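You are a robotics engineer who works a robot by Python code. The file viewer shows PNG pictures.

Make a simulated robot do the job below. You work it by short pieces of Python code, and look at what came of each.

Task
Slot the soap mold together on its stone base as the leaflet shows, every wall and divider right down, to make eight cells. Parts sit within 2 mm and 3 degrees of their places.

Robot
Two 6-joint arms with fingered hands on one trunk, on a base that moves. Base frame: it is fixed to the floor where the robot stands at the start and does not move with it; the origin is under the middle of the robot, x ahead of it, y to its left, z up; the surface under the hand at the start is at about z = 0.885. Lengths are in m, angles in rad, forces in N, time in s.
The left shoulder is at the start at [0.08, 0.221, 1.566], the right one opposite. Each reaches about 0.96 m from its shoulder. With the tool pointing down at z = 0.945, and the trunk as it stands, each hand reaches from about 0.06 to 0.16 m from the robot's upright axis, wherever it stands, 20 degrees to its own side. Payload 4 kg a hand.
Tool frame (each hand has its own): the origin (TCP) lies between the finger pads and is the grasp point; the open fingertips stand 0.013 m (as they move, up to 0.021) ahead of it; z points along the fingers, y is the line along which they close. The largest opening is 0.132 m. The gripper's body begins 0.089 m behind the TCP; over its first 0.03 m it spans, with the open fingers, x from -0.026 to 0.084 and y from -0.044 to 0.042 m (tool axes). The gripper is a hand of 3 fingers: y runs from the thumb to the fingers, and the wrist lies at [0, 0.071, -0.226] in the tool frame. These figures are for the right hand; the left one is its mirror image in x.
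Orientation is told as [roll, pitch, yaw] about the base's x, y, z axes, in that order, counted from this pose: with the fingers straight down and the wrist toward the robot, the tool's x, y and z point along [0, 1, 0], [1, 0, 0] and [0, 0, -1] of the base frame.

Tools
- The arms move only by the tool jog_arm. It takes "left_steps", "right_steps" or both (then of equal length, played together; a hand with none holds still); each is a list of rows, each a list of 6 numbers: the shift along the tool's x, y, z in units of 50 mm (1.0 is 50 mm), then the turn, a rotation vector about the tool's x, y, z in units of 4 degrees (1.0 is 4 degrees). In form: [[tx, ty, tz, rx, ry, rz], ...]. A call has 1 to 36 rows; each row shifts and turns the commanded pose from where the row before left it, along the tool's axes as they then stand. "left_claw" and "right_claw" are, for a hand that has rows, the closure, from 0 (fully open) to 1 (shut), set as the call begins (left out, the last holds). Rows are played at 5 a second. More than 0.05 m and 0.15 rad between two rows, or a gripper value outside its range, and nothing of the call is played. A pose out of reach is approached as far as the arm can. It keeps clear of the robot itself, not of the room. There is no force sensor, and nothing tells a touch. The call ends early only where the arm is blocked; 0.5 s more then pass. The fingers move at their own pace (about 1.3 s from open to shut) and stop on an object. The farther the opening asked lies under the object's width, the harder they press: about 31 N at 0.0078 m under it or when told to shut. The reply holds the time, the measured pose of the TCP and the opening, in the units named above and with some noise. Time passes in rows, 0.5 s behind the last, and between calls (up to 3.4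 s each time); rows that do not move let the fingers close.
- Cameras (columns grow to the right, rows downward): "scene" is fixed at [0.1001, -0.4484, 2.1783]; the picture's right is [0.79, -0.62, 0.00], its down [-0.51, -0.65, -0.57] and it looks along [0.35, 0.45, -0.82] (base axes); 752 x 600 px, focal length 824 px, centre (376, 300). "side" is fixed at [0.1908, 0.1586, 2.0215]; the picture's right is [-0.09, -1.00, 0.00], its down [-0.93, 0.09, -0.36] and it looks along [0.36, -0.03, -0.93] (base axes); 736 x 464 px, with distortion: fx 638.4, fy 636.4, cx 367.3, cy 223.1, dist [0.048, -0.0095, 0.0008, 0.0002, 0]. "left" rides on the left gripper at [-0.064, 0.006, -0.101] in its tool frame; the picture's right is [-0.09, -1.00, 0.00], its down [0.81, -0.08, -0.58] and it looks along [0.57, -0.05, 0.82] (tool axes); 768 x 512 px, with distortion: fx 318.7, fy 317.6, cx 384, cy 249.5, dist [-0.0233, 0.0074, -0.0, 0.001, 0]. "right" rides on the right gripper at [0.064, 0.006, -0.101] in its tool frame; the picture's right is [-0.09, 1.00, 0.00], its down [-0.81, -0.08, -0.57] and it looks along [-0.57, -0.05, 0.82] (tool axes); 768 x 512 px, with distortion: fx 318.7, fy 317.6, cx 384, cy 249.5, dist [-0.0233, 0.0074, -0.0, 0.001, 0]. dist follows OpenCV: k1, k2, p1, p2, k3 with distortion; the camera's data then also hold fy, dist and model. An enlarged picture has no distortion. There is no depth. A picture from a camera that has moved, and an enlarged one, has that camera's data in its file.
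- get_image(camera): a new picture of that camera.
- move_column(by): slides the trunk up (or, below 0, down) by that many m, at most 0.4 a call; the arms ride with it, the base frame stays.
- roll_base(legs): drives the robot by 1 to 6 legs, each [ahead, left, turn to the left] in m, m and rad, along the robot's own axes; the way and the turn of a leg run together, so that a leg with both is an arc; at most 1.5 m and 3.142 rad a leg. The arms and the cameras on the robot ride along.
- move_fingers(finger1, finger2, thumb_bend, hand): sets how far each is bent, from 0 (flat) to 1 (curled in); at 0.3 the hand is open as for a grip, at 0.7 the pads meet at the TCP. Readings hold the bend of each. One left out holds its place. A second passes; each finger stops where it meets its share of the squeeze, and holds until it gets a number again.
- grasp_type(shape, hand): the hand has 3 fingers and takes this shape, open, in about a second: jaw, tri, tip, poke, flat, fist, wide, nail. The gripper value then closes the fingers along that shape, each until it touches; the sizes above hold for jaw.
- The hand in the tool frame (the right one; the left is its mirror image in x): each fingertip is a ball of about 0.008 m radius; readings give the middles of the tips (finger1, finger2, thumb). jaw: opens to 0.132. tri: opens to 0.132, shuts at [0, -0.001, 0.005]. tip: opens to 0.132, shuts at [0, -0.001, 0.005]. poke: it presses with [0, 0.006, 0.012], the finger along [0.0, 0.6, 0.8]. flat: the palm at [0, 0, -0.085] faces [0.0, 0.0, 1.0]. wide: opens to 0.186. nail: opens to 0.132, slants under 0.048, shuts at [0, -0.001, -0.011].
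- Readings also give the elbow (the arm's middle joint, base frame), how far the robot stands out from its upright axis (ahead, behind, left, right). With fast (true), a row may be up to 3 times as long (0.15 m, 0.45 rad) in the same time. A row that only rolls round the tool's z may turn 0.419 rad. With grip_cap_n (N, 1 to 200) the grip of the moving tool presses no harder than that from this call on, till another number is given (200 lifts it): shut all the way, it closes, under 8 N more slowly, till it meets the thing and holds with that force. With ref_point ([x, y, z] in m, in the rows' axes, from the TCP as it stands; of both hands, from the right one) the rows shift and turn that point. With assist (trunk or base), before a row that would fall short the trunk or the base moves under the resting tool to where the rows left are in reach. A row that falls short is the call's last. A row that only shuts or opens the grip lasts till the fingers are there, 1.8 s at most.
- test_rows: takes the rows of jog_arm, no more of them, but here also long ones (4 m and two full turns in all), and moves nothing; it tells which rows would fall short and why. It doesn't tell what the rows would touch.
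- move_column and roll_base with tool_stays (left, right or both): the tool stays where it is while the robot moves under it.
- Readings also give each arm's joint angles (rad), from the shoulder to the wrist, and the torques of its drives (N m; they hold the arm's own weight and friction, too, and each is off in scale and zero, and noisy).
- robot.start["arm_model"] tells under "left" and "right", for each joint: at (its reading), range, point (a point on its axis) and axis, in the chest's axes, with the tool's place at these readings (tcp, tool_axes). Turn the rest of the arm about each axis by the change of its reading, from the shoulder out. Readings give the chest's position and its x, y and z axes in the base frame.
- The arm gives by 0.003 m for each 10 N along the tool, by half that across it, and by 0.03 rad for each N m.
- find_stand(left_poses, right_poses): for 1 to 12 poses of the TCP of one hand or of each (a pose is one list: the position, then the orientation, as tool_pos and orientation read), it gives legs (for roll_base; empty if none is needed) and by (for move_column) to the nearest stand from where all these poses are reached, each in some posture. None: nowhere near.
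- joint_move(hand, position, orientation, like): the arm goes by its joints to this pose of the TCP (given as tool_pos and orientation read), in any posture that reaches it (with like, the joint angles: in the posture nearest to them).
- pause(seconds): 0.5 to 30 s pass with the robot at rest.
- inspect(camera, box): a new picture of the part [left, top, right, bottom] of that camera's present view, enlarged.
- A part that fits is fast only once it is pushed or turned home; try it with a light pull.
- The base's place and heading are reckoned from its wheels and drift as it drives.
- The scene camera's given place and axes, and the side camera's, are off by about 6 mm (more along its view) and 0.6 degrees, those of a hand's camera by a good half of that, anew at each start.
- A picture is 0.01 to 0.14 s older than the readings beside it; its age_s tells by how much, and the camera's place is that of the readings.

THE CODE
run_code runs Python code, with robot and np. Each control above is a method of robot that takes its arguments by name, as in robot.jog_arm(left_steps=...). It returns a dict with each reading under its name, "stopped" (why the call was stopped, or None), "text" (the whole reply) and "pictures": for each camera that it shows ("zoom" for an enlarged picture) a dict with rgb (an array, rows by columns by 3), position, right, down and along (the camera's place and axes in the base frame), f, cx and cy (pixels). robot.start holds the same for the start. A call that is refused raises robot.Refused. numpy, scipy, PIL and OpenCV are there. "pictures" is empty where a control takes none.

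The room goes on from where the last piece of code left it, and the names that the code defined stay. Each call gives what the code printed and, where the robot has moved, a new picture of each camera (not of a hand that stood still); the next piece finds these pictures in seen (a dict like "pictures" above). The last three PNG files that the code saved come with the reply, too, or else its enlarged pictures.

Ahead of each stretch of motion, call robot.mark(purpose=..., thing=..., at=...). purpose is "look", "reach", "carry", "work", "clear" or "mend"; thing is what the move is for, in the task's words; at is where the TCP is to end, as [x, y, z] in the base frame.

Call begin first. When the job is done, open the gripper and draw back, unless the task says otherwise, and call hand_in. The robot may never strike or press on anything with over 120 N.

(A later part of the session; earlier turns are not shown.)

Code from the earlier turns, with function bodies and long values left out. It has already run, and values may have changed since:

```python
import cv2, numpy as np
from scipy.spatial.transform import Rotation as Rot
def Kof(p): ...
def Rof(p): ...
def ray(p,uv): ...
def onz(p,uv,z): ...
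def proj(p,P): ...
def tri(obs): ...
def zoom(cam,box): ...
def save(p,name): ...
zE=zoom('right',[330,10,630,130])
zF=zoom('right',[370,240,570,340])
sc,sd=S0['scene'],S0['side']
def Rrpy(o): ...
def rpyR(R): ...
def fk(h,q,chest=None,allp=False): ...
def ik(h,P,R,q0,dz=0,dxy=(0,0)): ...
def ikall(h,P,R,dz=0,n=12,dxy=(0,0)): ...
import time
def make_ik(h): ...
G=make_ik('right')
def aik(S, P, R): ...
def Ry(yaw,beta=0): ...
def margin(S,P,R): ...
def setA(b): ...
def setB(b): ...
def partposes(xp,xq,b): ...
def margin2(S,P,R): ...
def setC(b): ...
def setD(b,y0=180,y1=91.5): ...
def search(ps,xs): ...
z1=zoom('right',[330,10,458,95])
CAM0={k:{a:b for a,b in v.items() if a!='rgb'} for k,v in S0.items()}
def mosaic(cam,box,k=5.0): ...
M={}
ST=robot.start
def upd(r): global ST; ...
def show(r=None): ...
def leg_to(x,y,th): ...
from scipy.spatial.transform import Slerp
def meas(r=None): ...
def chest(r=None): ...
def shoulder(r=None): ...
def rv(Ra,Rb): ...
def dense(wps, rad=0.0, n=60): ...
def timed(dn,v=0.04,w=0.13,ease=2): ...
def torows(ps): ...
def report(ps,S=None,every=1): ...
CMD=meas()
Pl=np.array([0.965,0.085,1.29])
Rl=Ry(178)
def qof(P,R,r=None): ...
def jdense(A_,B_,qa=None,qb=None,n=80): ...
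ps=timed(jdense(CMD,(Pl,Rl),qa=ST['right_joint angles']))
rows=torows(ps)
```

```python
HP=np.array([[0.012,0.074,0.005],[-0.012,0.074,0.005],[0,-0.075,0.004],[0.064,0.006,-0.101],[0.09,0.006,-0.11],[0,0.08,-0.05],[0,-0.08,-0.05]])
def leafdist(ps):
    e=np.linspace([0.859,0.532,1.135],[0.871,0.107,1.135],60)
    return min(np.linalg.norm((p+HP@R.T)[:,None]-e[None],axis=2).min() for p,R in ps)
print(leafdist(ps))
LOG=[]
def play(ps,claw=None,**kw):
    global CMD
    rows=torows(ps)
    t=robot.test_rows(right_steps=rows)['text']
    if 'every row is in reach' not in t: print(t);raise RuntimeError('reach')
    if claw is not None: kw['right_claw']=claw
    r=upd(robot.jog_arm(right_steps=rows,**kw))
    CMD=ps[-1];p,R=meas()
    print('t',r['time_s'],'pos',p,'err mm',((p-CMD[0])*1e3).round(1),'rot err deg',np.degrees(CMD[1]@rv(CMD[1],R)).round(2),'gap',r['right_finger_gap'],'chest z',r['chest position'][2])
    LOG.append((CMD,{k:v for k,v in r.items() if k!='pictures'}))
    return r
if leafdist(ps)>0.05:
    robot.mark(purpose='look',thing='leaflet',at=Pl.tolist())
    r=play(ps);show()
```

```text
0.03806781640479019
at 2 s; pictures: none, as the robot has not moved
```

```python
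dn=jdense(CMD,(Pl,Rl),qa=ST['right_joint angles'])
S=shoulder();dn2=[]
for t,(p,R) in zip(np.linspace(0,1,len(dn)),dn):
    h=(S-p)*[1,1,0];h/=np.linalg.norm(h)
    dn2.append((p+np.sin(np.pi*t)*(np.array([0,0,0.035])+0.015*h),R))
ps=timed(dn2);report(ps,every=3);print(leafdist(ps))
if leafdist(ps)>0.06:
    robot.mark(purpose='look',thing='leaflet',at=Pl.tolist())
    r=play(ps);show()
```

```text
0 [0.568 0.414 1.094] --
3 [0.604 0.427 1.115] az 0.92 q4 0.37 q5 0.12 q6 -2.02 q7 -0.04 D 0.719 E [0.45 0.17 1.42]
6 [0.659 0.431 1.156] az 0.82 q4 0.60 q5 0.07 q6 -2.01 q7 -0.45 D 0.708 E [0.47 0.15 1.41]
9 [0.711 0.414 1.198] az 0.72 q4 0.71 q5 0.01 q6 -1.93 q7 -0.88 D 0.699 E [0.49 0.12 1.4 ]
12 [0.762 0.376 1.231] az 0.63 q4 0.77 q5 -0.04 q6 -1.82 q7 -1.32 D 0.693 E [0.51 0.1  1.41]
15 [0.814 0.317 1.253] az 0.53 q4 0.80 q5 -0.09 q6 -1.68 q7 -1.75 D 0.690 E [0.53 0.07 1.42]
18 [0.869 0.241 1.265] az 0.43 q4 0.81 q5 -0.13 q6 -1.52 q7 -2.17 D 0.689 E [0.55 0.04 1.42]
21 [0.927 0.151 1.277] az 0.34 q4 0.82 q5 -0.18 q6 -1.37 q7 -2.57 D 0.687 E [0.57 0.02 1.43]
24 [0.965 0.085 1.29 ] az 0.28 q4 0.83 q5 -0.21 q6 -1.27 q7 -2.83 D 0.686 E [ 0.57 -0.    1.43]
0.07289887576863033
right hand would fall short: row 3, 4, 5, 6, 7, 8, 9, 10, 11, 12, 13, 14, 15, 16, 17, 18, 19, 20, 21, 22, 23, 24 (row 3: joint 3 at its end (1 is at the shoulder); short by 0.01 m and 0.07 rad; another posture of the arm reaches the last pose; with assist the robot looks for a place from which the rows are in reach)
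right fingertips at the last pose, as now bent (base frame): [[0.89, 0.07, 1.287], [0.891, 0.094, 1.287], [1.039, 0.077, 1.288]]
Traceback (most recent call last):
  File "code19", line 10, in <module>
    r=play(ps);show()
  File "code18", line 12, in play
    if 'every row is in reach' not in t: print(t);raise RuntimeError('reach')
                                                  ^^^^^^^^^^^^^^^^^^^^^^^^^^^
RuntimeError: reach
at 2 s; pictures: scene, side
```

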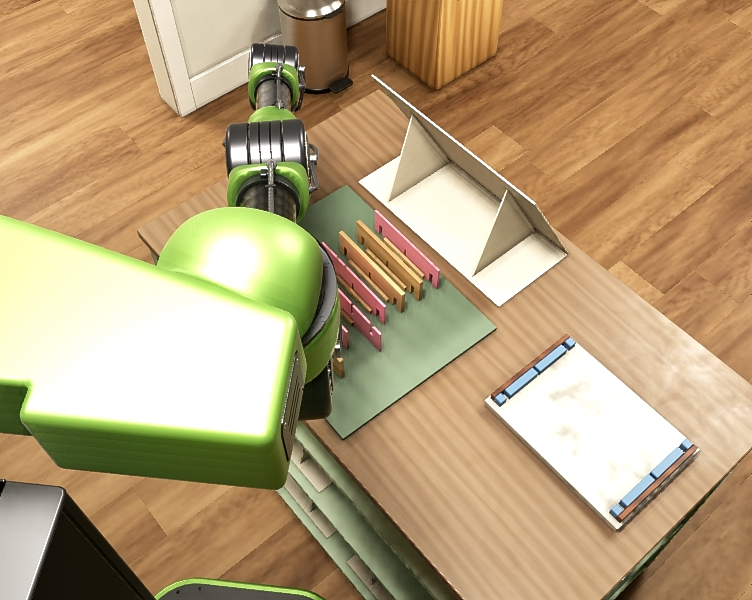

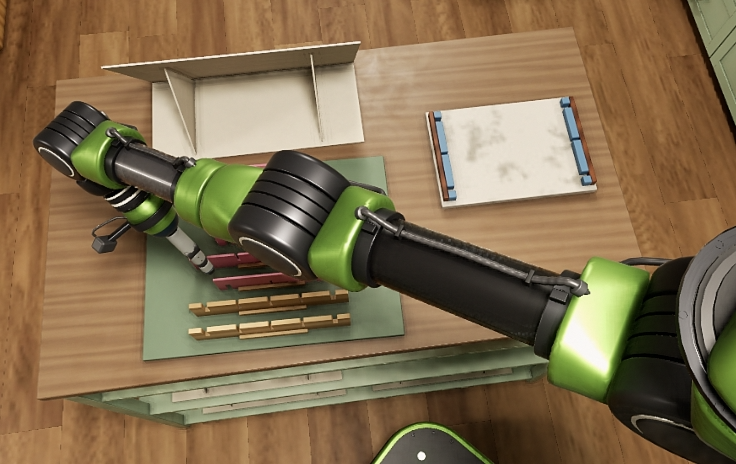

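```python
def jdense(A_,B_,qa=None,qb=None,n=80,bump=None):
    qa=qof(*A_) if qa is None else np.array(qa);qb=qof(*B_) if qb is None else qb
    ch=chest();pa,Ra=fk('right',qa,ch);pb,Rb=fk('right',qb,ch);out=[]
    for t in np.linspace(0,1,n):
        p,R=fk('right',qa+(qb-qa)*t+(0 if bump is None else np.sin(np.pi*t)*np.array(bump)),ch)
        p=p+(1-t)*(A_[0]-pa)+t*(B_[0]-pb)
        R=R@Rot.from_rotvec((1-t)*rv(Ra,A_[1])+t*rv(Rb,B_[1])).as_matrix()
        u,s,vt=np.linalg.svd(R);out.append((p,u@vt))
    return out
ps=timed(jdense(CMD,(Pl,Rl),qa=ST['right_joint angles'],bump=[0,0.02,0,0.05,0,0,0]));report(ps,every=3);print(leafdist(ps))
if leafdist(ps)>0.06:
    robot.mark(purpose='look',thing='leaflet',at=Pl.tolist())
    r=play(ps);show()
```

```text
0 [0.568 0.414 1.094] --
3 [0.609 0.435 1.112] --
6 [0.672 0.45  1.151] --
9 [0.73  0.439 1.192] az 0.73 q4 0.40 q5 0.02 q6 -1.72 q7 -0.86 D 0.718 E [0.5  0.14 1.45]
12 [0.784 0.4   1.227] az 0.64 q4 0.53 q5 -0.03 q6 -1.63 q7 -1.28 D 0.712 E [0.52 0.11 1.45]
15 [0.834 0.337 1.25 ] az 0.54 q4 0.63 q5 -0.08 q6 -1.53 q7 -1.71 D 0.705 E [0.54 0.08 1.44]
18 [0.884 0.253 1.264] az 0.44 q4 0.72 q5 -0.13 q6 -1.43 q7 -2.14 D 0.698 E [0.56 0.05 1.44]
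21 [0.934 0.155 1.277] az 0.34 q4 0.79 q5 -0.18 q6 -1.33 q7 -2.56 D 0.691 E [0.57 0.02 1.43]
24 [0.965 0.085 1.29 ] az 0.28 q4 0.83 q5 -0.21 q6 -1.27 q7 -2.83 D 0.686 E [ 0.57 -0.    1.43]
0.0622988979128101
t 8.5 pos [0.9642 0.0799 1.2914] err mm [-0.8 -5.1  1.4] rot err deg [0.06 0.06 0.02] gap 0.1319 chest z 1.5662
time_s 8.5
right_tool_pos [0.9642, 0.0799, 1.2914]
right_orientation [-0.001, -0.001, 3.107]
right_finger_gap 0.1319
right_joint angles [0.497, 1.072, 0.0, 0.904, -0.199, -1.304, -2.848]
right_joint torques [0.86, 22.89, 0.6, 8.46, 0.2, 0.32, -0.16]
robot x, y, heading [0.0245, -0.0003, 0.769]
chest position [0.0298, 0.0037, 1.5662]
at 8 s; pictures: scene, right, side
```

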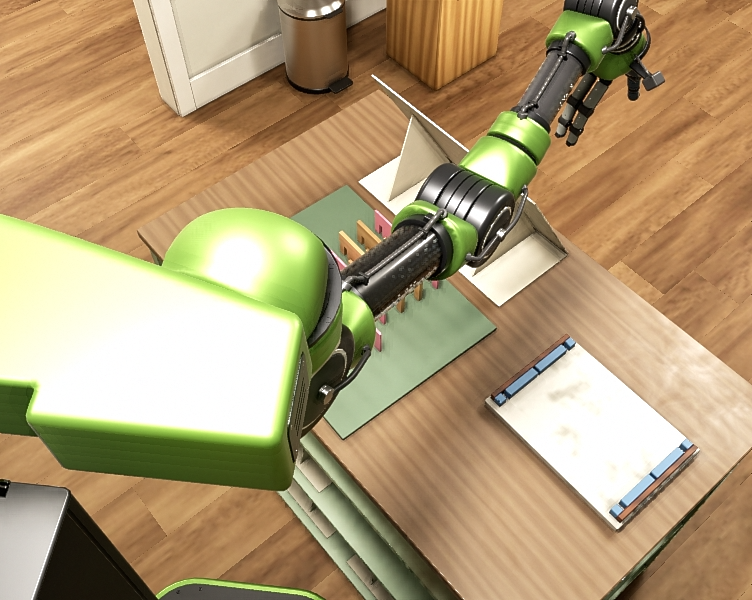

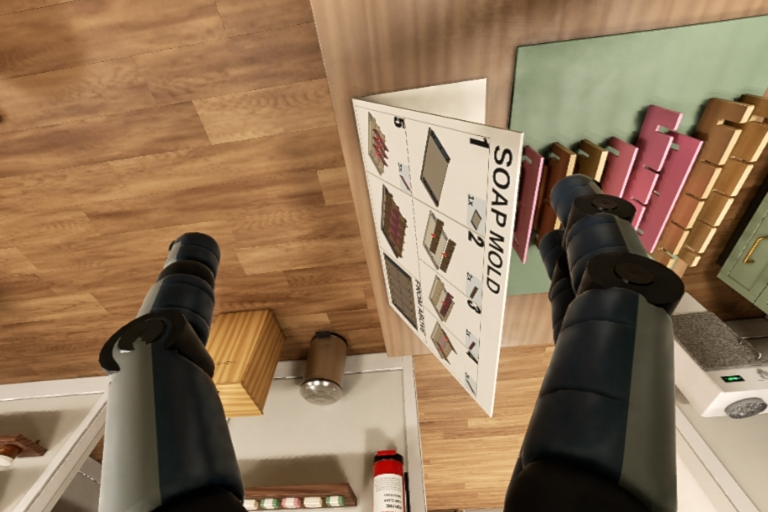

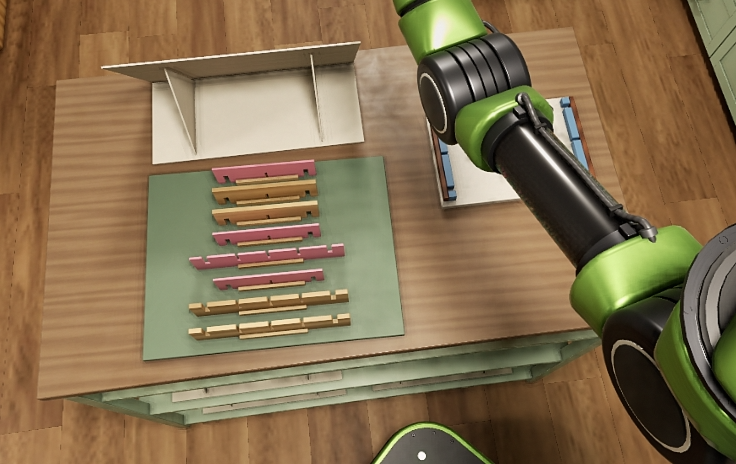

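```python
M['leaf']=mosaic('right',[345,90,535,425],6)
M['r2']=mosaic('right',[500,30,768,300],5)
pr=seen['right']
c=np.array([(523,133),(492,417),(388,305),(353,99)],float)
V=ray(pr,c);uv=proj(M['leaf'],np.array(M['leaf']['position'])+V)
H=cv2.getPerspectiveTransform(uv.astype(np.float32),np.float32([[20,20],[1680,20],[1680,1170],[20,1170]]))
save(cv2.warpPerspective(M['leaf']['rgb'],H,(1700,1190),flags=cv2.INTER_CUBIC),'leaf.png')
```

```text
at 8 s; pictures: leaf.png
```

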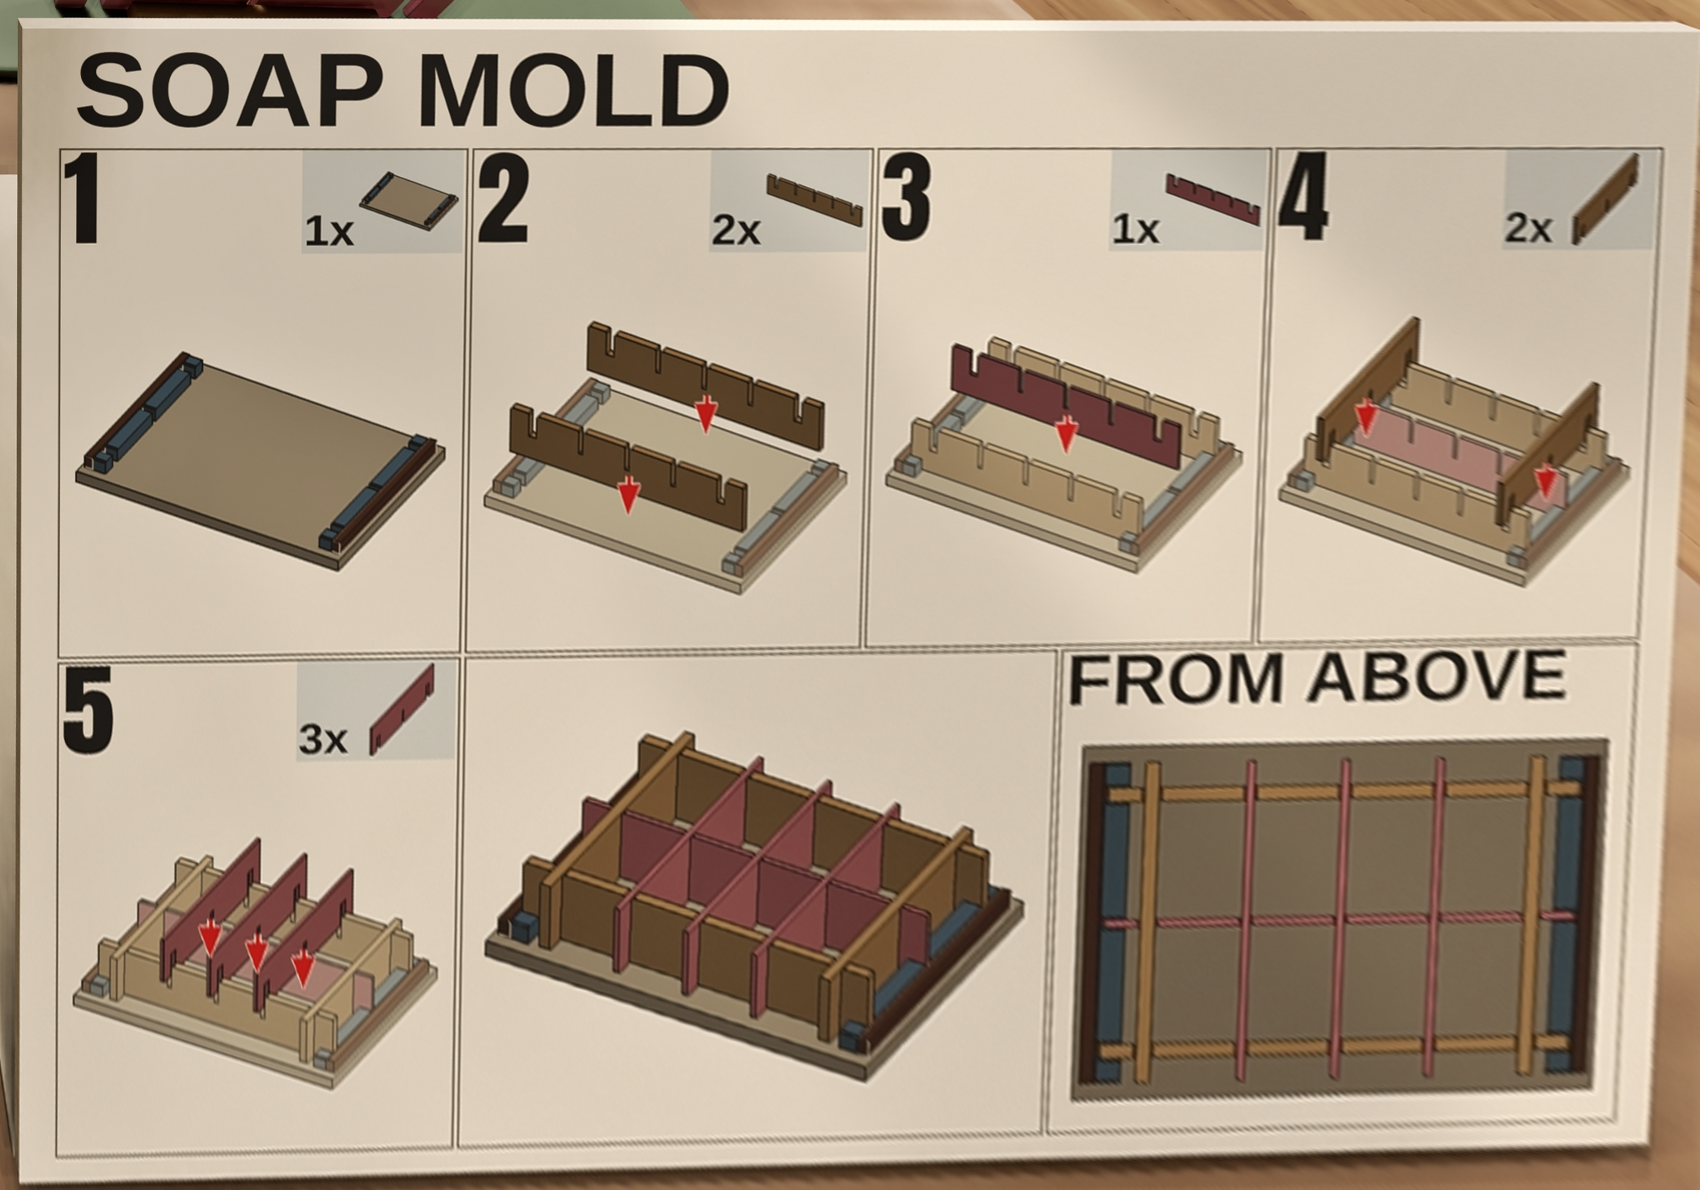

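```python
src='''
import numpy as np, cv2
from scipy.spatial.transform import Rotation as Rot
from scipy.optimize import least_squares
from scipy.ndimage import map_coordinates, gaussian_filter
KIND=['LW','LW','CD','LD','CD','CW','CW','CD']
def rz(a): c,s=np.cos(a),np.sin(a);return np.array([[c,-s,0],[s,c,0],[0,0,1.]])
def rotv(v):
    return cv2.Rodrigues(np.array(v,float))[0]
# part frame: x thickness, y length, z up from the bottom edge
def dims(p,k):
    t=p['tw'] if k[1]=='W' else p['td']
    return (t,p['Ll'],p['Hl']) if k[0]=='L' else (t,p['Lc'],p['Hc'])
def slots(p,k):
    if k[0]=='L': return [(-p['se'],p['ww']),(-p['sd'],p['wd']),(0,p['wd']),(p['sd'],p['wd']),(p['se'],p['ww'])]
    return [(-p['g'],p['cww']),(0,p['cwd']),(p['g'],p['cww'])]
def profile(p,k):
    t,L,H=dims(p,k);c=p['ch'];d=p['chz']
    if k[0]=='L':
        o=[(-L/2,0),(-L/2,H-d),(-L/2+c,H)]
        for s,w in slots(p,k):
            o+=[(s-w/2-c,H),(s-w/2,H-d),(s-w/2,p['zl']),(s+w/2,p['zl']),(s+w/2,H-d),(s+w/2+c,H)]
        o+=[(L/2-c,H),(L/2,H-d),(L/2,0)]
    else:
        o=[(L/2,H),(L/2,d),(L/2-c,0)]
        for s,w in slots(p,k)[::-1]:
            o+=[(s+w/2+c,0),(s+w/2,d),(s+w/2,p['zc']),(s-w/2,p['zc']),(s-w/2,d),(s-w/2-c,0)]
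        o+=[(-L/2+c,0),(-L/2,d),(-L/2,H)]
    return np.array(o)
def prism_edges(pr,t):
    n=len(pr);a=np.c_[np.full(n,-t/2),pr];b=np.c_[np.full(n,t/2),pr]
    return np.concatenate([np.stack([a,np.roll(a,-1,0)],1),np.stack([b,np.roll(b,-1,0)],1),np.stack([a,b],1)])
def part_edges(p,k): return prism_edges(profile(p,k),dims(p,k)[0])
def part_boxes(p,k):
    t,L,H=dims(p,k);ys=[-L/2]
    for s,w in slots(p,k): ys+=[s-w/2,s+w/2]
    ys.append(L/2);c=p['ch'];d=p['chz'];B=[]
    for a,b in zip(ys[::2],ys[1::2]):
        if k[0]=='L': B+=[([-t/2,a,0],[t/2,b,H-d]),([-t/2,a+c,0],[t/2,b-c,H])]
        else: B+=[([-t/2,a,d],[t/2,b,H]),([-t/2,a+c,0],[t/2,b-c,H])]
    B.append(([-t/2,-L/2,0],[t/2,L/2,p['zl']]) if k[0]=='L' else ([-t/2,-L/2,p['zc']],[t/2,L/2,H]))
    return np.array(B)
def box_edges(lo,hi):
    pr=np.array([(lo[1],lo[2]),(lo[1],hi[2]),(hi[1],hi[2]),(hi[1],lo[2])])
    return prism_edges(pr,hi[0]-lo[0])+[(lo[0]+hi[0])/2,0,0]
def stone_spans(p):
    return [(-p['bx'],-p['g']-p['gw']/2),(-p['g']+p['gw']/2,-p['gd']/2),(p['gd']/2,p['g']-p['gw']/2),(p['g']+p['gw']/2,p['bx'])]
def stone_edges(p):
    E=[];c=p['bc'];d=p['bcz'];h=p['bh']
    for s in(-1,1):
        for a,b in stone_spans(p):
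            pr=np.array([(a,0),(a,h-d),(a+c,h),(b-c,h),(b,h-d),(b,0)])
            e=prism_edges(pr,p['by1']-p['by0'])[:,:,[1,0,2]]+[0,s*(p['by0']+p['by1'])/2,0];E.append(e)
        y=sorted([s*p['ry0'],s*p['ry1']]);E.append(box_edges([-p['rx'],y[0],0],[p['rx'],y[1],p['rh']]))
    return np.concatenate(E)
def stone_boxes(p):
    B=[];c=p['bc'];d=p['bcz'];h=p['bh']
    for s in(-1,1):
        y=sorted([s*p['by0'],s*p['by1']])
        for a,b in stone_spans(p): B+=[([a,y[0],0],[b,y[1],h-d]),([a+c,y[0],0],[b-c,y[1],h])]
        y=sorted([s*p['ry0'],s*p['ry1']]);B.append(([-p['rx'],y[0],0],[p['rx'],y[1],p['rh']]))
    return np.array(B)
def rail_boxes(p,k):
    t=dims(p,k)[0]/2+0.0005
    return np.array([([-t-.0065,-.06,0],[-t,.06,.0125]),([t,-.06,0],[t+.0065,.06,.0125])])
def obj_edges(p,o): return stone_edges(p) if o=='S' else part_edges(p,KIND[int(o[1])])
def obj_boxes(p,o):
    if o=='S': return stone_boxes(p)
    B=part_boxes(p,KIND[int(o[1])])
    return np.concatenate([B,rail_boxes(p,KIND[int(o[1])])]) if o[0]=='m' else B
def hidden(X,C,boxes,T,eps=2e-4):
    R,t=T;x=(X-t)@R;c=(C-t)@R;d=c-x;d=np.where(np.abs(d)<1e-12,1e-12,d);h=np.zeros(len(X),bool)
    for lo,hi in boxes:
        t0=(lo+eps-x)/d;t1=(hi-eps-x)/d
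        a=np.minimum(t0,t1).max(1);b=np.maximum(t0,t1).min(1)
        h|=(a<b)&(b>0)&(a<1)
    return h
'''
open('geo.py','w').write(src);exec(src)
PR={}  # name: (prior value, sigma)
def addp(n,v,s):
    PR[n]=(v,s);PV[n]=v
PV={}
for n,v in dict(tw=.008,td=.004,Ll=.276,Lc=.194,Hl=.06,Hc=.06,se=.112,sd=.055,ww=.009,wd=.005,cww=.009,cwd=.005,g=.0765,zl=.03,zc=.03,ch=.001,chz=.002,
   bx=.097,gw=.009,gd=.005,bh=.016,bc=.0015,bcz=.003,by0=.124,by1=.139,ry0=.139,ry1=.149,rx=.097,rh=.016).items(): addp(n,v,.005)
addp('zm',.872,.02)
for i,x in enumerate([.455,.4985,.542,.5855,.629,.6725,.716,.7595]):
    addp(f'm{i}x',x,.02);addp(f'm{i}y',.303,.02);addp(f'm{i}a',0,.03);addp(f'm{i}r',0,.003)
addp('Sx',.76,.03);addp('Sy',-.19,.03);addp('Sz',.885,.004);addp('Sa',.026,.03)
for c,sp,sr in [('scene',.007,.008),('side',.007,.008),('right',.003,.005)]:
    for k in range(3): addp(f'{c}t{k}',0,sp);addp(f'{c}r{k}',0,sr)
def add_stand(s,sp=.005,sr=.008):
    addp(f'st{s}x',0,sp);addp(f'st{s}y',0,sp);addp(f'st{s}a',0,sr)
add_stand(0,1e-5,1e-5);add_stand(1)
VW={}
def add_view(name,objs,stand=None,mask=None,sp=.0007,sr=.0012,w=1.0):
    VW[name]=dict(objs=objs,stand=stand,mask=mask,w=w)
    if M[name]['cam']=='right':
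        for k in range(3): addp(f'{name}t{k}',0,sp);addp(f'{name}r{k}',0,sr)
PIV=np.array([.6,0,0])
def standT(p,s):
    R=rz(p[f'st{s}a']);return R,PIV-R@PIV+[p[f'st{s}x'],p[f'st{s}y'],0]
def campose(p,name):
    m=M[name];c=m['cam']
    if 'R' not in m: m['R']=Rof(m)
    R=m['R'];C=np.array(m['position'])
    C=C+R@[p[f'{c}t{k}'] for k in range(3)];R=R@rotv([p[f'{c}r{k}'] for k in range(3)])
    if c=='right':
        g=VW[name].get('same',name)
        C=C+[p[f'{g}t{k}'] for k in range(3)];R=rotv([p[f'{g}r{k}'] for k in range(3)])@R
        Rs,ts=standT(p,VW[name]['stand']);C=Rs@C+ts;R=Rs@R
    return R,C
def pj(p,name,X,cp=None):
    R,C=cp or campose(p,name);m=M[name];c=(np.atleast_2d(X)-C)@R
    return c[:,:2]/c[:,2:]*m['f']+[m['cx'],m['cy']],c[:,2]
def objT(p,o):
    if o=='S': return rz(p['Sa']),np.array([p['Sx'],p['Sy'],p['Sz']])
    if o[0]=='m': return rz(p[o+'a'])@rotv([0,p[o+'r'],0]),np.array([p[o+'x'],p[o+'y'],p['zm']])
    return rotv([p[f'{o}r{k}'] for k in range(3)])@BASE[o][0],BASE[o][1]+[p[f'{o}t{k}'] for k in range(3)]
BASE={}
MAT=[f'm{i}' for i in range(8)]
for n in['sc_parts0','sd_parts0']: add_view(n,MAT)
for n in['sc_stone','sd_stone']: add_view(n,['S'])
add_view('r0',['S'],0);add_view('r1',MAT,1);add_view('r1s',['S'],1);add_view('r2',MAT,1);VW['r1s']['same']='r1'
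def cor(i,sx,sy,top):
    def f(p):
        t,L,H=dims(p,KIND[i]);R,T=objT(p,f'm{i}');return R@[sx*t/2,sy*L/2,H*top]+T
    return f
def sp_(sx,xn,sy,yn,zn):
    def f(p):
        R,T=objT(p,'S');return R@[sx*p[xn],sy*p[yn],p[zn] if zn else 0]+T
    return f
PTS=[]
for v,lst in {'sc_parts0':[(0,-1,1,0,107,567),(0,-1,-1,0,614,1154),(0,1,-1,0,633,1141),(1,-1,1,0,219,498),(1,-1,-1,0,730,1074),(1,1,-1,0,749,1062),(2,-1,1,1,389,396),(2,-1,-1,1,760,797),(2,1,-1,1,769,791),(2,-1,-1,0,766,898),(3,-1,1,0,443,361),(3,-1,-1,0,962,914),(4,-1,1,1,612,260),(4,-1,-1,1,987,645),(4,-1,-1,0,987,750),(5,-1,1,1,715,196),(5,1,1,1,733,185),(5,-1,-1,1,1093,575),(5,1,-1,1,1111,563),(5,-1,-1,0,1089,681),(6,-1,1,1,821,131),(6,-1,-1,1,1201,502),(6,-1,-1,0,1195,609),(7,-1,1,1,930,65),(7,-1,-1,1,1311,428),(7,-1,-1,0,1303,536),(0,-1,1,1,80,458),(1,-1,1,1,196,388),(3,-1,1,1,427,249)],
 'sd_parts0':[(0,-1,1,0,114,1142),(0,-1,-1,0,1031,1054),(0,-1,1,1,62,1102),(0,-1,-1,1,1026,1009),(1,-1,1,0,114,999),(1,-1,-1,0,1019,913),(2,-1,1,1,206,786),(2,-1,-1,1,860,726),(2,-1,-1,0,872,782),(3,-1,1,0,114,718),(3,-1,-1,0,994,638),(4,-1,1,1,204,509),(4,-1,-1,1,840,452),(4,-1,-1,0,852,520),(5,-1,1,1,203,382),(5,1,1,1,202,359),(5,-1,-1,1,830,326),(5,1,-1,1,829,304),(5,-1,-1,0,843,398),(6,-1,1,1,202,252),(6,-1,-1,1,821,198),(7,-1,1,1,201,121),(7,-1,-1,1,811,68)],
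 'r1':[(0,1,1,0,695,55),(1,1,1,0,886,229),(2,-1,-1,1,471,1175),(4,1,1,1,1235,867),(4,-1,-1,1,766,1322),(5,1,1,1,1381,979),(5,-1,-1,1,888,1384),(6,1,1,1,1505,1077),(6,-1,-1,1,1006,1443),(7,1,1,1,1614,1159),(7,-1,-1,1,1120,1501),(3,-1,1,0,1190,499)]}.items():
    for i,sx,sy,top,u,w in lst: PTS.append((v,cor(i,sx,sy,top),(u,w)))
for v,lst in {'sc_stone':[(-1,'rx',1,'ry1','rh',80,414),(1,'rx',1,'ry1','rh',532,55),(1,'rx',1,'ry0','rh',553,73),(-1,'rx',1,'ry1',0,76,440),(1,'rx',-1,'ry0','rh',1297,718),(1,'rx',-1,'ry1','rh',1321,739),(-1,'rx',-1,'ry1',0,853,1191),(-1,'bx',1,'by0',0,132,494),(-1,'bx',-1,'by0',0,785,1127),(1,'bx',-1,'by0','bh',1251,683),(1,'bx',1,'by0','bh',589,106)],
 'sd_stone':[(1,'rx',1,'ry1','rh',92,143),(1,'rx',1,'ry0','rh',118,142),(-1,'rx',1,'ry1','rh',184,663),(-1,'rx',1,'ry0','rh',213,660),(-1,'rx',1,'ry1',0,182,682),(1,'rx',-1,'ry0','rh',927,55),(1,'rx',-1,'ry1','rh',951,53),(-1,'rx',-1,'ry1','rh',1094,561),(-1,'rx',-1,'ry1',0,1078,581),(-1,'bx',1,'by0',0,256,674),(1,'bx',1,'by0','bh',162,139),(-1,'bx',-1,'by0',0,1007,589),(1,'bx',-1,'by0','bh',883,61)]}.items():
    for a,b,c,d,e,u,w in lst: PTS.append((v,sp_(a,b,c,d,e),(u,w)))
def conv(zp,uv,name): return tuple(proj(M[name],np.array(M[name]['position'])+ray(zp,uv))[0])
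PTS+=[('r0',sp_(-1,'rx',1,'ry1','rh'),conv(z1,(152,339),'r0')),('r0',sp_(1,'rx',1,'ry1','rh'),conv(zE,(729,119),'r0')),('r0',sp_(-1,'rx',-1,'ry1','rh'),conv(zF,(91,390),'r0')),('r0',sp_(1,'rx',-1,'ry1','rh'),conv(zF,(677,345),'r0')),('r0',sp_(-1,'bx',-1,'by0',0),conv(zF,(83,307),'r0'))]
def solve(resf,free,loss='soft_l1',nfev=20):
    x0=np.array([PV[n] for n in free]);pv=np.array([PR[n][0] for n in free]);ps_=np.array([PR[n][1] for n in free])
    def f(x):
        p=dict(PV);p.update(zip(free,x));r=resf(p)
        if loss: r=np.sign(r)*np.sqrt(np.log1p(r*r/4)*4) if loss=='c' else np.sign(r)*np.sqrt(2*(np.sqrt(1+r*r)-1))
        return np.r_[r,(x-pv)/ps_]
    s=least_squares(f,x0,x_scale=1e-3,max_nfev=nfev,diff_step=None)
    PV.update(zip(free,s.x));return s
def ptres(p):
    cp={v:campose(p,v) for v in VW}
    return np.concatenate([(pj(p,v,f(p),cp[v])[0][0]-uv)/2 for v,f,uv in PTS])
s=solve(ptres,list(PV));r=ptres(PV)*2
print(np.abs(r).mean(),np.abs(r).max())
def pp(names): print({n:round(float(PV[n])*1e3,2) for n in names})
pp(list(PV))
```

```text
0.48328851428697617 2.8231524172920217
{'tw': 7.28, 'td': 3.45, 'Ll': 272.91, 'Lc': 190.6, 'Hl': 58.3, 'Hc': 58.75, 'se': 112.0, 'sd': 55.0, 'ww': 9.0, 'wd': 5.0, 'cww': 9.0, 'cwd': 5.0, 'g': 76.5, 'zl': 30.0, 'zc': 30.0, 'ch': 1.0, 'chz': 2.0, 'bx': 95.44, 'gw': 9.0, 'gd': 5.0, 'bh': 14.1, 'bc': 1.5, 'bcz': 3.0, 'by0': 123.37, 'by1': 139.0, 'ry0': 138.39, 'ry1': 146.8, 'rx': 95.53, 'rh': 15.34, 'zm': 887.14, 'm0x': 446.7, 'm0y': 297.11, 'm0a': 2.57, 'm0r': -0.02, 'm1x': 489.9, 'm1y': 297.01, 'm1a': 1.84, 'm1r': 0.09, 'm2x': 533.43, 'm2y': 297.34, 'm2a': 2.81, 'm2r': -0.1, 'm3x': 576.58, 'm3y': 297.42, 'm3a': 1.91, 'm3r': 0.06, 'm4x': 619.83, 'm4y': 297.49, 'm4a': 2.43, 'm4r': 0.04, 'm5x': 663.1, 'm5y': 297.58, 'm5a': 2.08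, 'm5r': -0.18, 'm6x': 706.35, 'm6y': 297.55, 'm6a': 1.99, 'm6r': -0.34, 'm7x': 749.57, 'm7y': 297.73, 'm7a': 2.34, 'm7r': -0.48, 'Sx': 763.84, 'Sy': -181.15, 'Sz': 894.69, 'Sa': 26.76, 'scenet0': -2.69, 'scener0': -3.71, 'scenet1': 1.58, 'scener1': -5.04, 'scenet2': -5.31, 'scener2': 8.12, 'sidet0': 3.62, 'sider0': 2.49, 'sidet1': -0.85, 'sider1': 0.28, 'sidet2': 2.61, 'sider2': 0.61, 'rightt0': 5.09, 'rightr0': 1.15, 'rightt1': -5.03, 'rightr1': -1.13, 'rightt2': 3.81, 'rightr2': -0.52, 'st0x': 0.0, 'st0y': -0.0, 'st0a': -0.0, 'st1x': -2.52, 'st1y': 10.73, 'st1a': 18.87, 'r0t0': 0.17, 'r0r0': -0.34, 'r0t1': -0.11, 'r0r1': 0.19, 'r0t2': -0.17, 'r0r2': -0.42, 'r1t0': -0.05, 'r1r0': 0.38, 'r1t1': 0.21, 'r1r1': 0.2, 'r1t2': -0.16, 'r1r2': 0.4, 'r1st0': 0.0, 'r1sr0': 0.0, 'r1st1': 0.0, 'r1sr1': 0.0, 'r1st2': 0.0, 'r1sr2': 0.0, 'r2t0': 0.0, 'r2r0': 0.0, 'r2t1': 0.0, 'r2r1': 0.0, 'r2t2': 0.0, 'r2r2': 0.0}
at 8 s; pictures: none, as the robot has not moved
```

```python
PR['Sz']=(.895,.02);PR['zm']=(.888,.004)
def smooth(name):
    m=M[name]
    if 'g' not in m: m['g']=cv2.GaussianBlur(m['rgb'].astype(np.float32),(0,0),0.8)
    return m['g']
def samples(name,p,step=22,objs=None,minlen=7):
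    v=VW[name];cp=campose(p,name);out=[]
    for o in objs or v['objs']:
        E=obj_edges(p,o);R,t=objT(p,o);Ew=E@R.T+t
        a,za=pj(p,name,Ew[:,0],cp);b,zb=pj(p,name,Ew[:,1],cp);L=np.linalg.norm(b-a,axis=1)
        ii=[];tt=[]
        for i in range(len(E)):
            if min(za[i],zb[i])<0.01:
                n=60
            elif L[i]<minlen: continue
            else: n=int(np.clip(L[i]/step if L[i]<6*step else 6+(L[i]-6*step)/step/2,1,80))
            ii+=[i]*n;tt+=list((np.arange(n)+.5)/n)
        ii=np.array(ii,int);tt=np.array(tt)
        X=Ew[ii,0]+(Ew[ii,1]-Ew[ii,0])*tt[:,None];uv,z=pj(p,name,X,cp)
        h,w=M[name]['rgb'].shape[:2]
        ok=(z>0.02)&(uv[:,0]>14)&(uv[:,0]<w-14)&(uv[:,1]>14)&(uv[:,1]<h-14)
        for o2 in v['objs']+v.get('occ',[]): ok&=~hidden(X,cp[1],obj_boxes(p,o2),objT(p,o2),eps=5e-5)
        if v['mask'] is not None:
            ok[ok]&=v['mask'][uv[ok,1].astype(int),uv[ok,0].astype(int)]==0
        d=Ew[ii,1]-Ew[ii,0];d/=np.linalg.norm(d,axis=1,keepdims=True)
        tg=pj(p,name,X+1e-4*d,cp)[0]-uv;tg/=np.linalg.norm(tg,axis=1,keepdims=True)+1e-12
        out.append(dict(o=o,i=ii[ok],t=tt[ok],uv=uv[ok],tg=tg[ok],z=z[ok],L=L[ii][ok]))
    return out
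def measure(name,sm,rad,thr=5):
    g=smooth(name);out=[]
    for s in sm:
        if len(s['i'])==0: continue
        n=np.c_[-s['tg'][:,1],s['tg'][:,0]];ks=np.arange(-rad-1,rad+1.01,.5);js=np.linspace(-1,1,7)
        hw=np.minimum(s['L']*.3,6)
        P=s['uv'][:,None,None]+n[:,None,None]*ks[None,:,None,None]+s['tg'][:,None,None]*(js[None,None,:,None]*hw[:,None,None,None])
        Pf=P.reshape(len(n),-1,2).astype(np.float32)
        I=cv2.remap(g,Pf[...,0],Pf[...,1],cv2.INTER_LINEAR).reshape(len(n),len(ks),len(js),3).mean(2)
        Gd=np.linalg.norm(I[:,2:]-I[:,:-2],axis=2);k=ks[1:-1]
        pk=(Gd[:,1:-1]>=Gd[:,2:])&(Gd[:,1:-1]>Gd[:,:-2])
        sc_=np.where(pk,Gd[:,1:-1]**.7*np.exp(-.5*(k[1:-1]/(rad*.6))**2),0);j=sc_.argmax(1)+1;r=np.arange(len(n))
        a,b,c=Gd[r,j-1],Gd[r,j],Gd[r,j+1];off=k[j]+.25*(a-c)/np.minimum(a-2*b+c,-1e-6)
        ok=(b>thr)&(sc_.max(1)>0)
        out.append(dict(v=name,o=s['o'],i=s['i'][ok],t=s['t'][ok],n=n[ok],q=(s['uv']+n*off[:,None])[ok],z=s['z'][ok],w=np.minimum(1,b[ok]/20)**.5))
    return out
def edgeres(obs):
    def f(p):
        cps={};Es={};out=[]
        for s in obs:
            v,o=s['v'],s['o']
            if v not in cps: cps[v]=campose(p,v)
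            if o not in Es: R,t=objT(p,o);Es[o]=obj_edges(p,o)@R.T+t
            E=Es[o];X=E[s['i'],0]+(E[s['i'],1]-E[s['i'],0])*s['t'][:,None]
            sig=np.hypot(.7,0.00012*M[v]['f']/s['z'])
            out.append(((pj(p,v,X,cps[v])[0]-s['q'])*s['n']).sum(1)*s['w']*VW[v]['w']/sig)
        return np.concatenate(out)
    return f
def gn(resf,free,it=4,scale=0.35):
    pv=np.array([PR[n][0] for n in free]);sg=np.array([PR[n][1] for n in free])
    for k in range(it):
        r=resf(PV)
        if k%2==0:
            J=np.zeros((len(r),len(free)))
            for j,n in enumerate(free):
                p=dict(PV);p[n]+=1e-6;J[:,j]=(resf(p)-r)/1e-6
        w=scale**2/(1+(r/1.2)**2);x=np.array([PV[n] for n in free])
        A=J.T@(J*w[:,None])+np.diag(1/sg**2);b=J.T@(w*r)+(x-pv)/sg**2
        PV.update(zip(free,x-np.linalg.solve(A,b)))
    return r,dict(zip(free,np.sqrt(np.diag(np.linalg.inv(A)))))
def fit(views,free,rads=(6,4,3),objs=None,quiet=False):
    for rad in rads:
        obs=sum([measure(v,samples(v,PV,objs=None if objs is None else [o for o in objs if o in VW[v]['objs']]),rad) for v in views],[])
        r,sd_=gn(edgeres(obs),free)
    if not quiet:
        for v in views:
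            ob=[o for o in obs if o['v']==v]
            if ob: rr=edgeres(ob)(PV);print(v,len(rr),'med %.2f'%np.median(np.abs(rr)),end=' | ')
        print()
    return sd_
def overlay(name,fn,box=None,scale=1,objs=None):
    img=M[name]['rgb'].copy();l,t=0,0
    if box: l,t,r,b=[int(x) for x in box];l=max(l,0);t=max(t,0);img=img[t:b,l:r]
    img=cv2.resize(img,None,fx=scale,fy=scale,interpolation=cv2.INTER_CUBIC if scale>=1 else cv2.INTER_AREA)
    for s in samples(name,PV,step=5,objs=objs,minlen=2):
        for u,g in zip(s['uv'],s['tg']):
            a=((u-[l,t]+.5)*scale-.5);cv2.line(img,tuple(((a-g*1.5)*16).astype(int).tolist()),tuple(((a+g*1.5)*16).astype(int).tolist()),(0,255,0) if s['o']!='S' else (255,0,0),1,cv2.LINE_AA,4)
    save(img,fn)
# finger mask in the hand camera's own picture
def fmask(name,polys):
    m=M[name];mk=np.zeros(m['rgb'].shape[:2],np.uint8);c=dict(CAM0['right']);c.update({k:m[k] for k in['position','right','down','along']})
    for pl in polys: cv2.fillPoly(mk,[proj(m,np.array(m['position'])+ray(c,pl)).astype(np.int32)],1)
    return mk
OPEN=[[(95,512),(95,340),(165,240),(195,228),(225,245),(220,350),(250,512)],[(500,512),(535,390),(535,235),(550,175),(590,168),(640,200),(690,285),(682,512)]]
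for n in['r0','r1','r1s','r2']: VW[n]['mask']=fmask(n,OPEN)
for n in['r1s']: 
    for k in range(3):
        for c in'tr': PV.pop(f'{n}{c}{k}');PR.pop(f'{n}{c}{k}')
t0=time.time()
sdv=fit(['sc_parts0','sd_parts0','sc_stone','sd_stone','r0','r1','r1s'],list(PV),rads=(9,6,4,3));print(time.time()-t0)
pp(list(PV))
overlay('sc_parts0','a.png');overlay('sd_stone','b.png');overlay('r1','c.png')
```

```text
sc_parts0 687 med 0.20 | sd_parts0 623 med 0.16 | sc_stone 231 med 0.32 | sd_stone 214 med 0.25 | r0 333 med 0.21 | r1 757 med 0.26 | r1s 144 med 0.28 | 
7.3500518798828125
{'tw': 7.87, 'td': 3.89, 'Ll': 271.99, 'Lc': 189.83, 'Hl': 59.25, 'Hc': 59.77, 'se': 110.12, 'sd': 54.05, 'ww': 9.0, 'wd': 4.83, 'cww': 9.14, 'cwd': 5.06, 'g': 76.13, 'zl': 28.99, 'zc': 30.68, 'ch': -0.13, 'chz': 1.96, 'bx': 95.18, 'gw': 8.53, 'gd': 4.68, 'bh': 15.78, 'bc': 0.98, 'bcz': 1.73, 'by0': 122.7, 'by1': 136.96, 'ry0': 136.76, 'ry1': 146.25, 'rx': 95.13, 'rh': 15.83, 'zm': 891.51, 'm0x': 446.93, 'm0y': 295.08, 'm0a': 2.81, 'm0r': -0.0, 'm1x': 490.0, 'm1y': 295.23, 'm1a': 2.74, 'm1r': 0.42, 'm2x': 532.97, 'm2y': 295.45, 'm2a': 2.35, 'm2r': 0.96, 'm3x': 576.12, 'm3y': 295.44, 'm3a': 2.73, 'm3r': 1.17, 'm4x': 619.11, 'm4y': 295.64, 'm4a': 2.73, 'm4r': 0.02, 'm5x': 662.18, 'm5y': 295.74, 'm5a': 2.75, 'm5r': -0.17, 'm6x': 705.24, 'm6y': 295.83, 'm6a': 2.84, 'm6r': -0.31, 'm7x': 748.28, 'm7y': 295.89, 'm7a': 2.87, 'm7r': -0.19, 'Sx': 762.71, 'Sy': -180.97, 'Sz': 900.64, 'Sa': 27.52, 'scenet0': -3.63, 'scener0': -3.79, 'scenet1': -0.06, 'scener1': -4.1, 'scenet2': -4.32, 'scener2': 7.01, 'sidet0': 4.33, 'sider0': 3.97, 'sidet1': -0.42, 'sider1': 0.84, 'sidet2': 2.36, 'sider2': -0.03, 'rightt0': 4.67, 'rightr0': -1.56, 'rightt1': -3.07, 'rightr1': -2.11, 'rightt2': 0.72, 'rightr2': -0.72, 'st0x': 0.0, 'st0y':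 -0.0, 'st0a': -0.0, 'st1x': -2.17, 'st1y': 8.82, 'st1a': 18.95, 'r0t0': 0.17, 'r0r0': -0.65, 'r0t1': -0.06, 'r0r1': -0.24, 'r0t2': 0.38, 'r0r2': -0.44, 'r1t0': -0.04, 'r1r0': 0.15, 'r1t1': 0.17, 'r1r1': 0.66, 'r1t2': -0.51, 'r1r2': 0.41, 'r2t0': 0.0, 'r2r0': 0.0, 'r2t1': 0.0, 'r2r1': 0.0, 'r2t2': 0.0, 'r2r2': 0.0}
at 8 s; pictures: a.png, b.png, c.png
```

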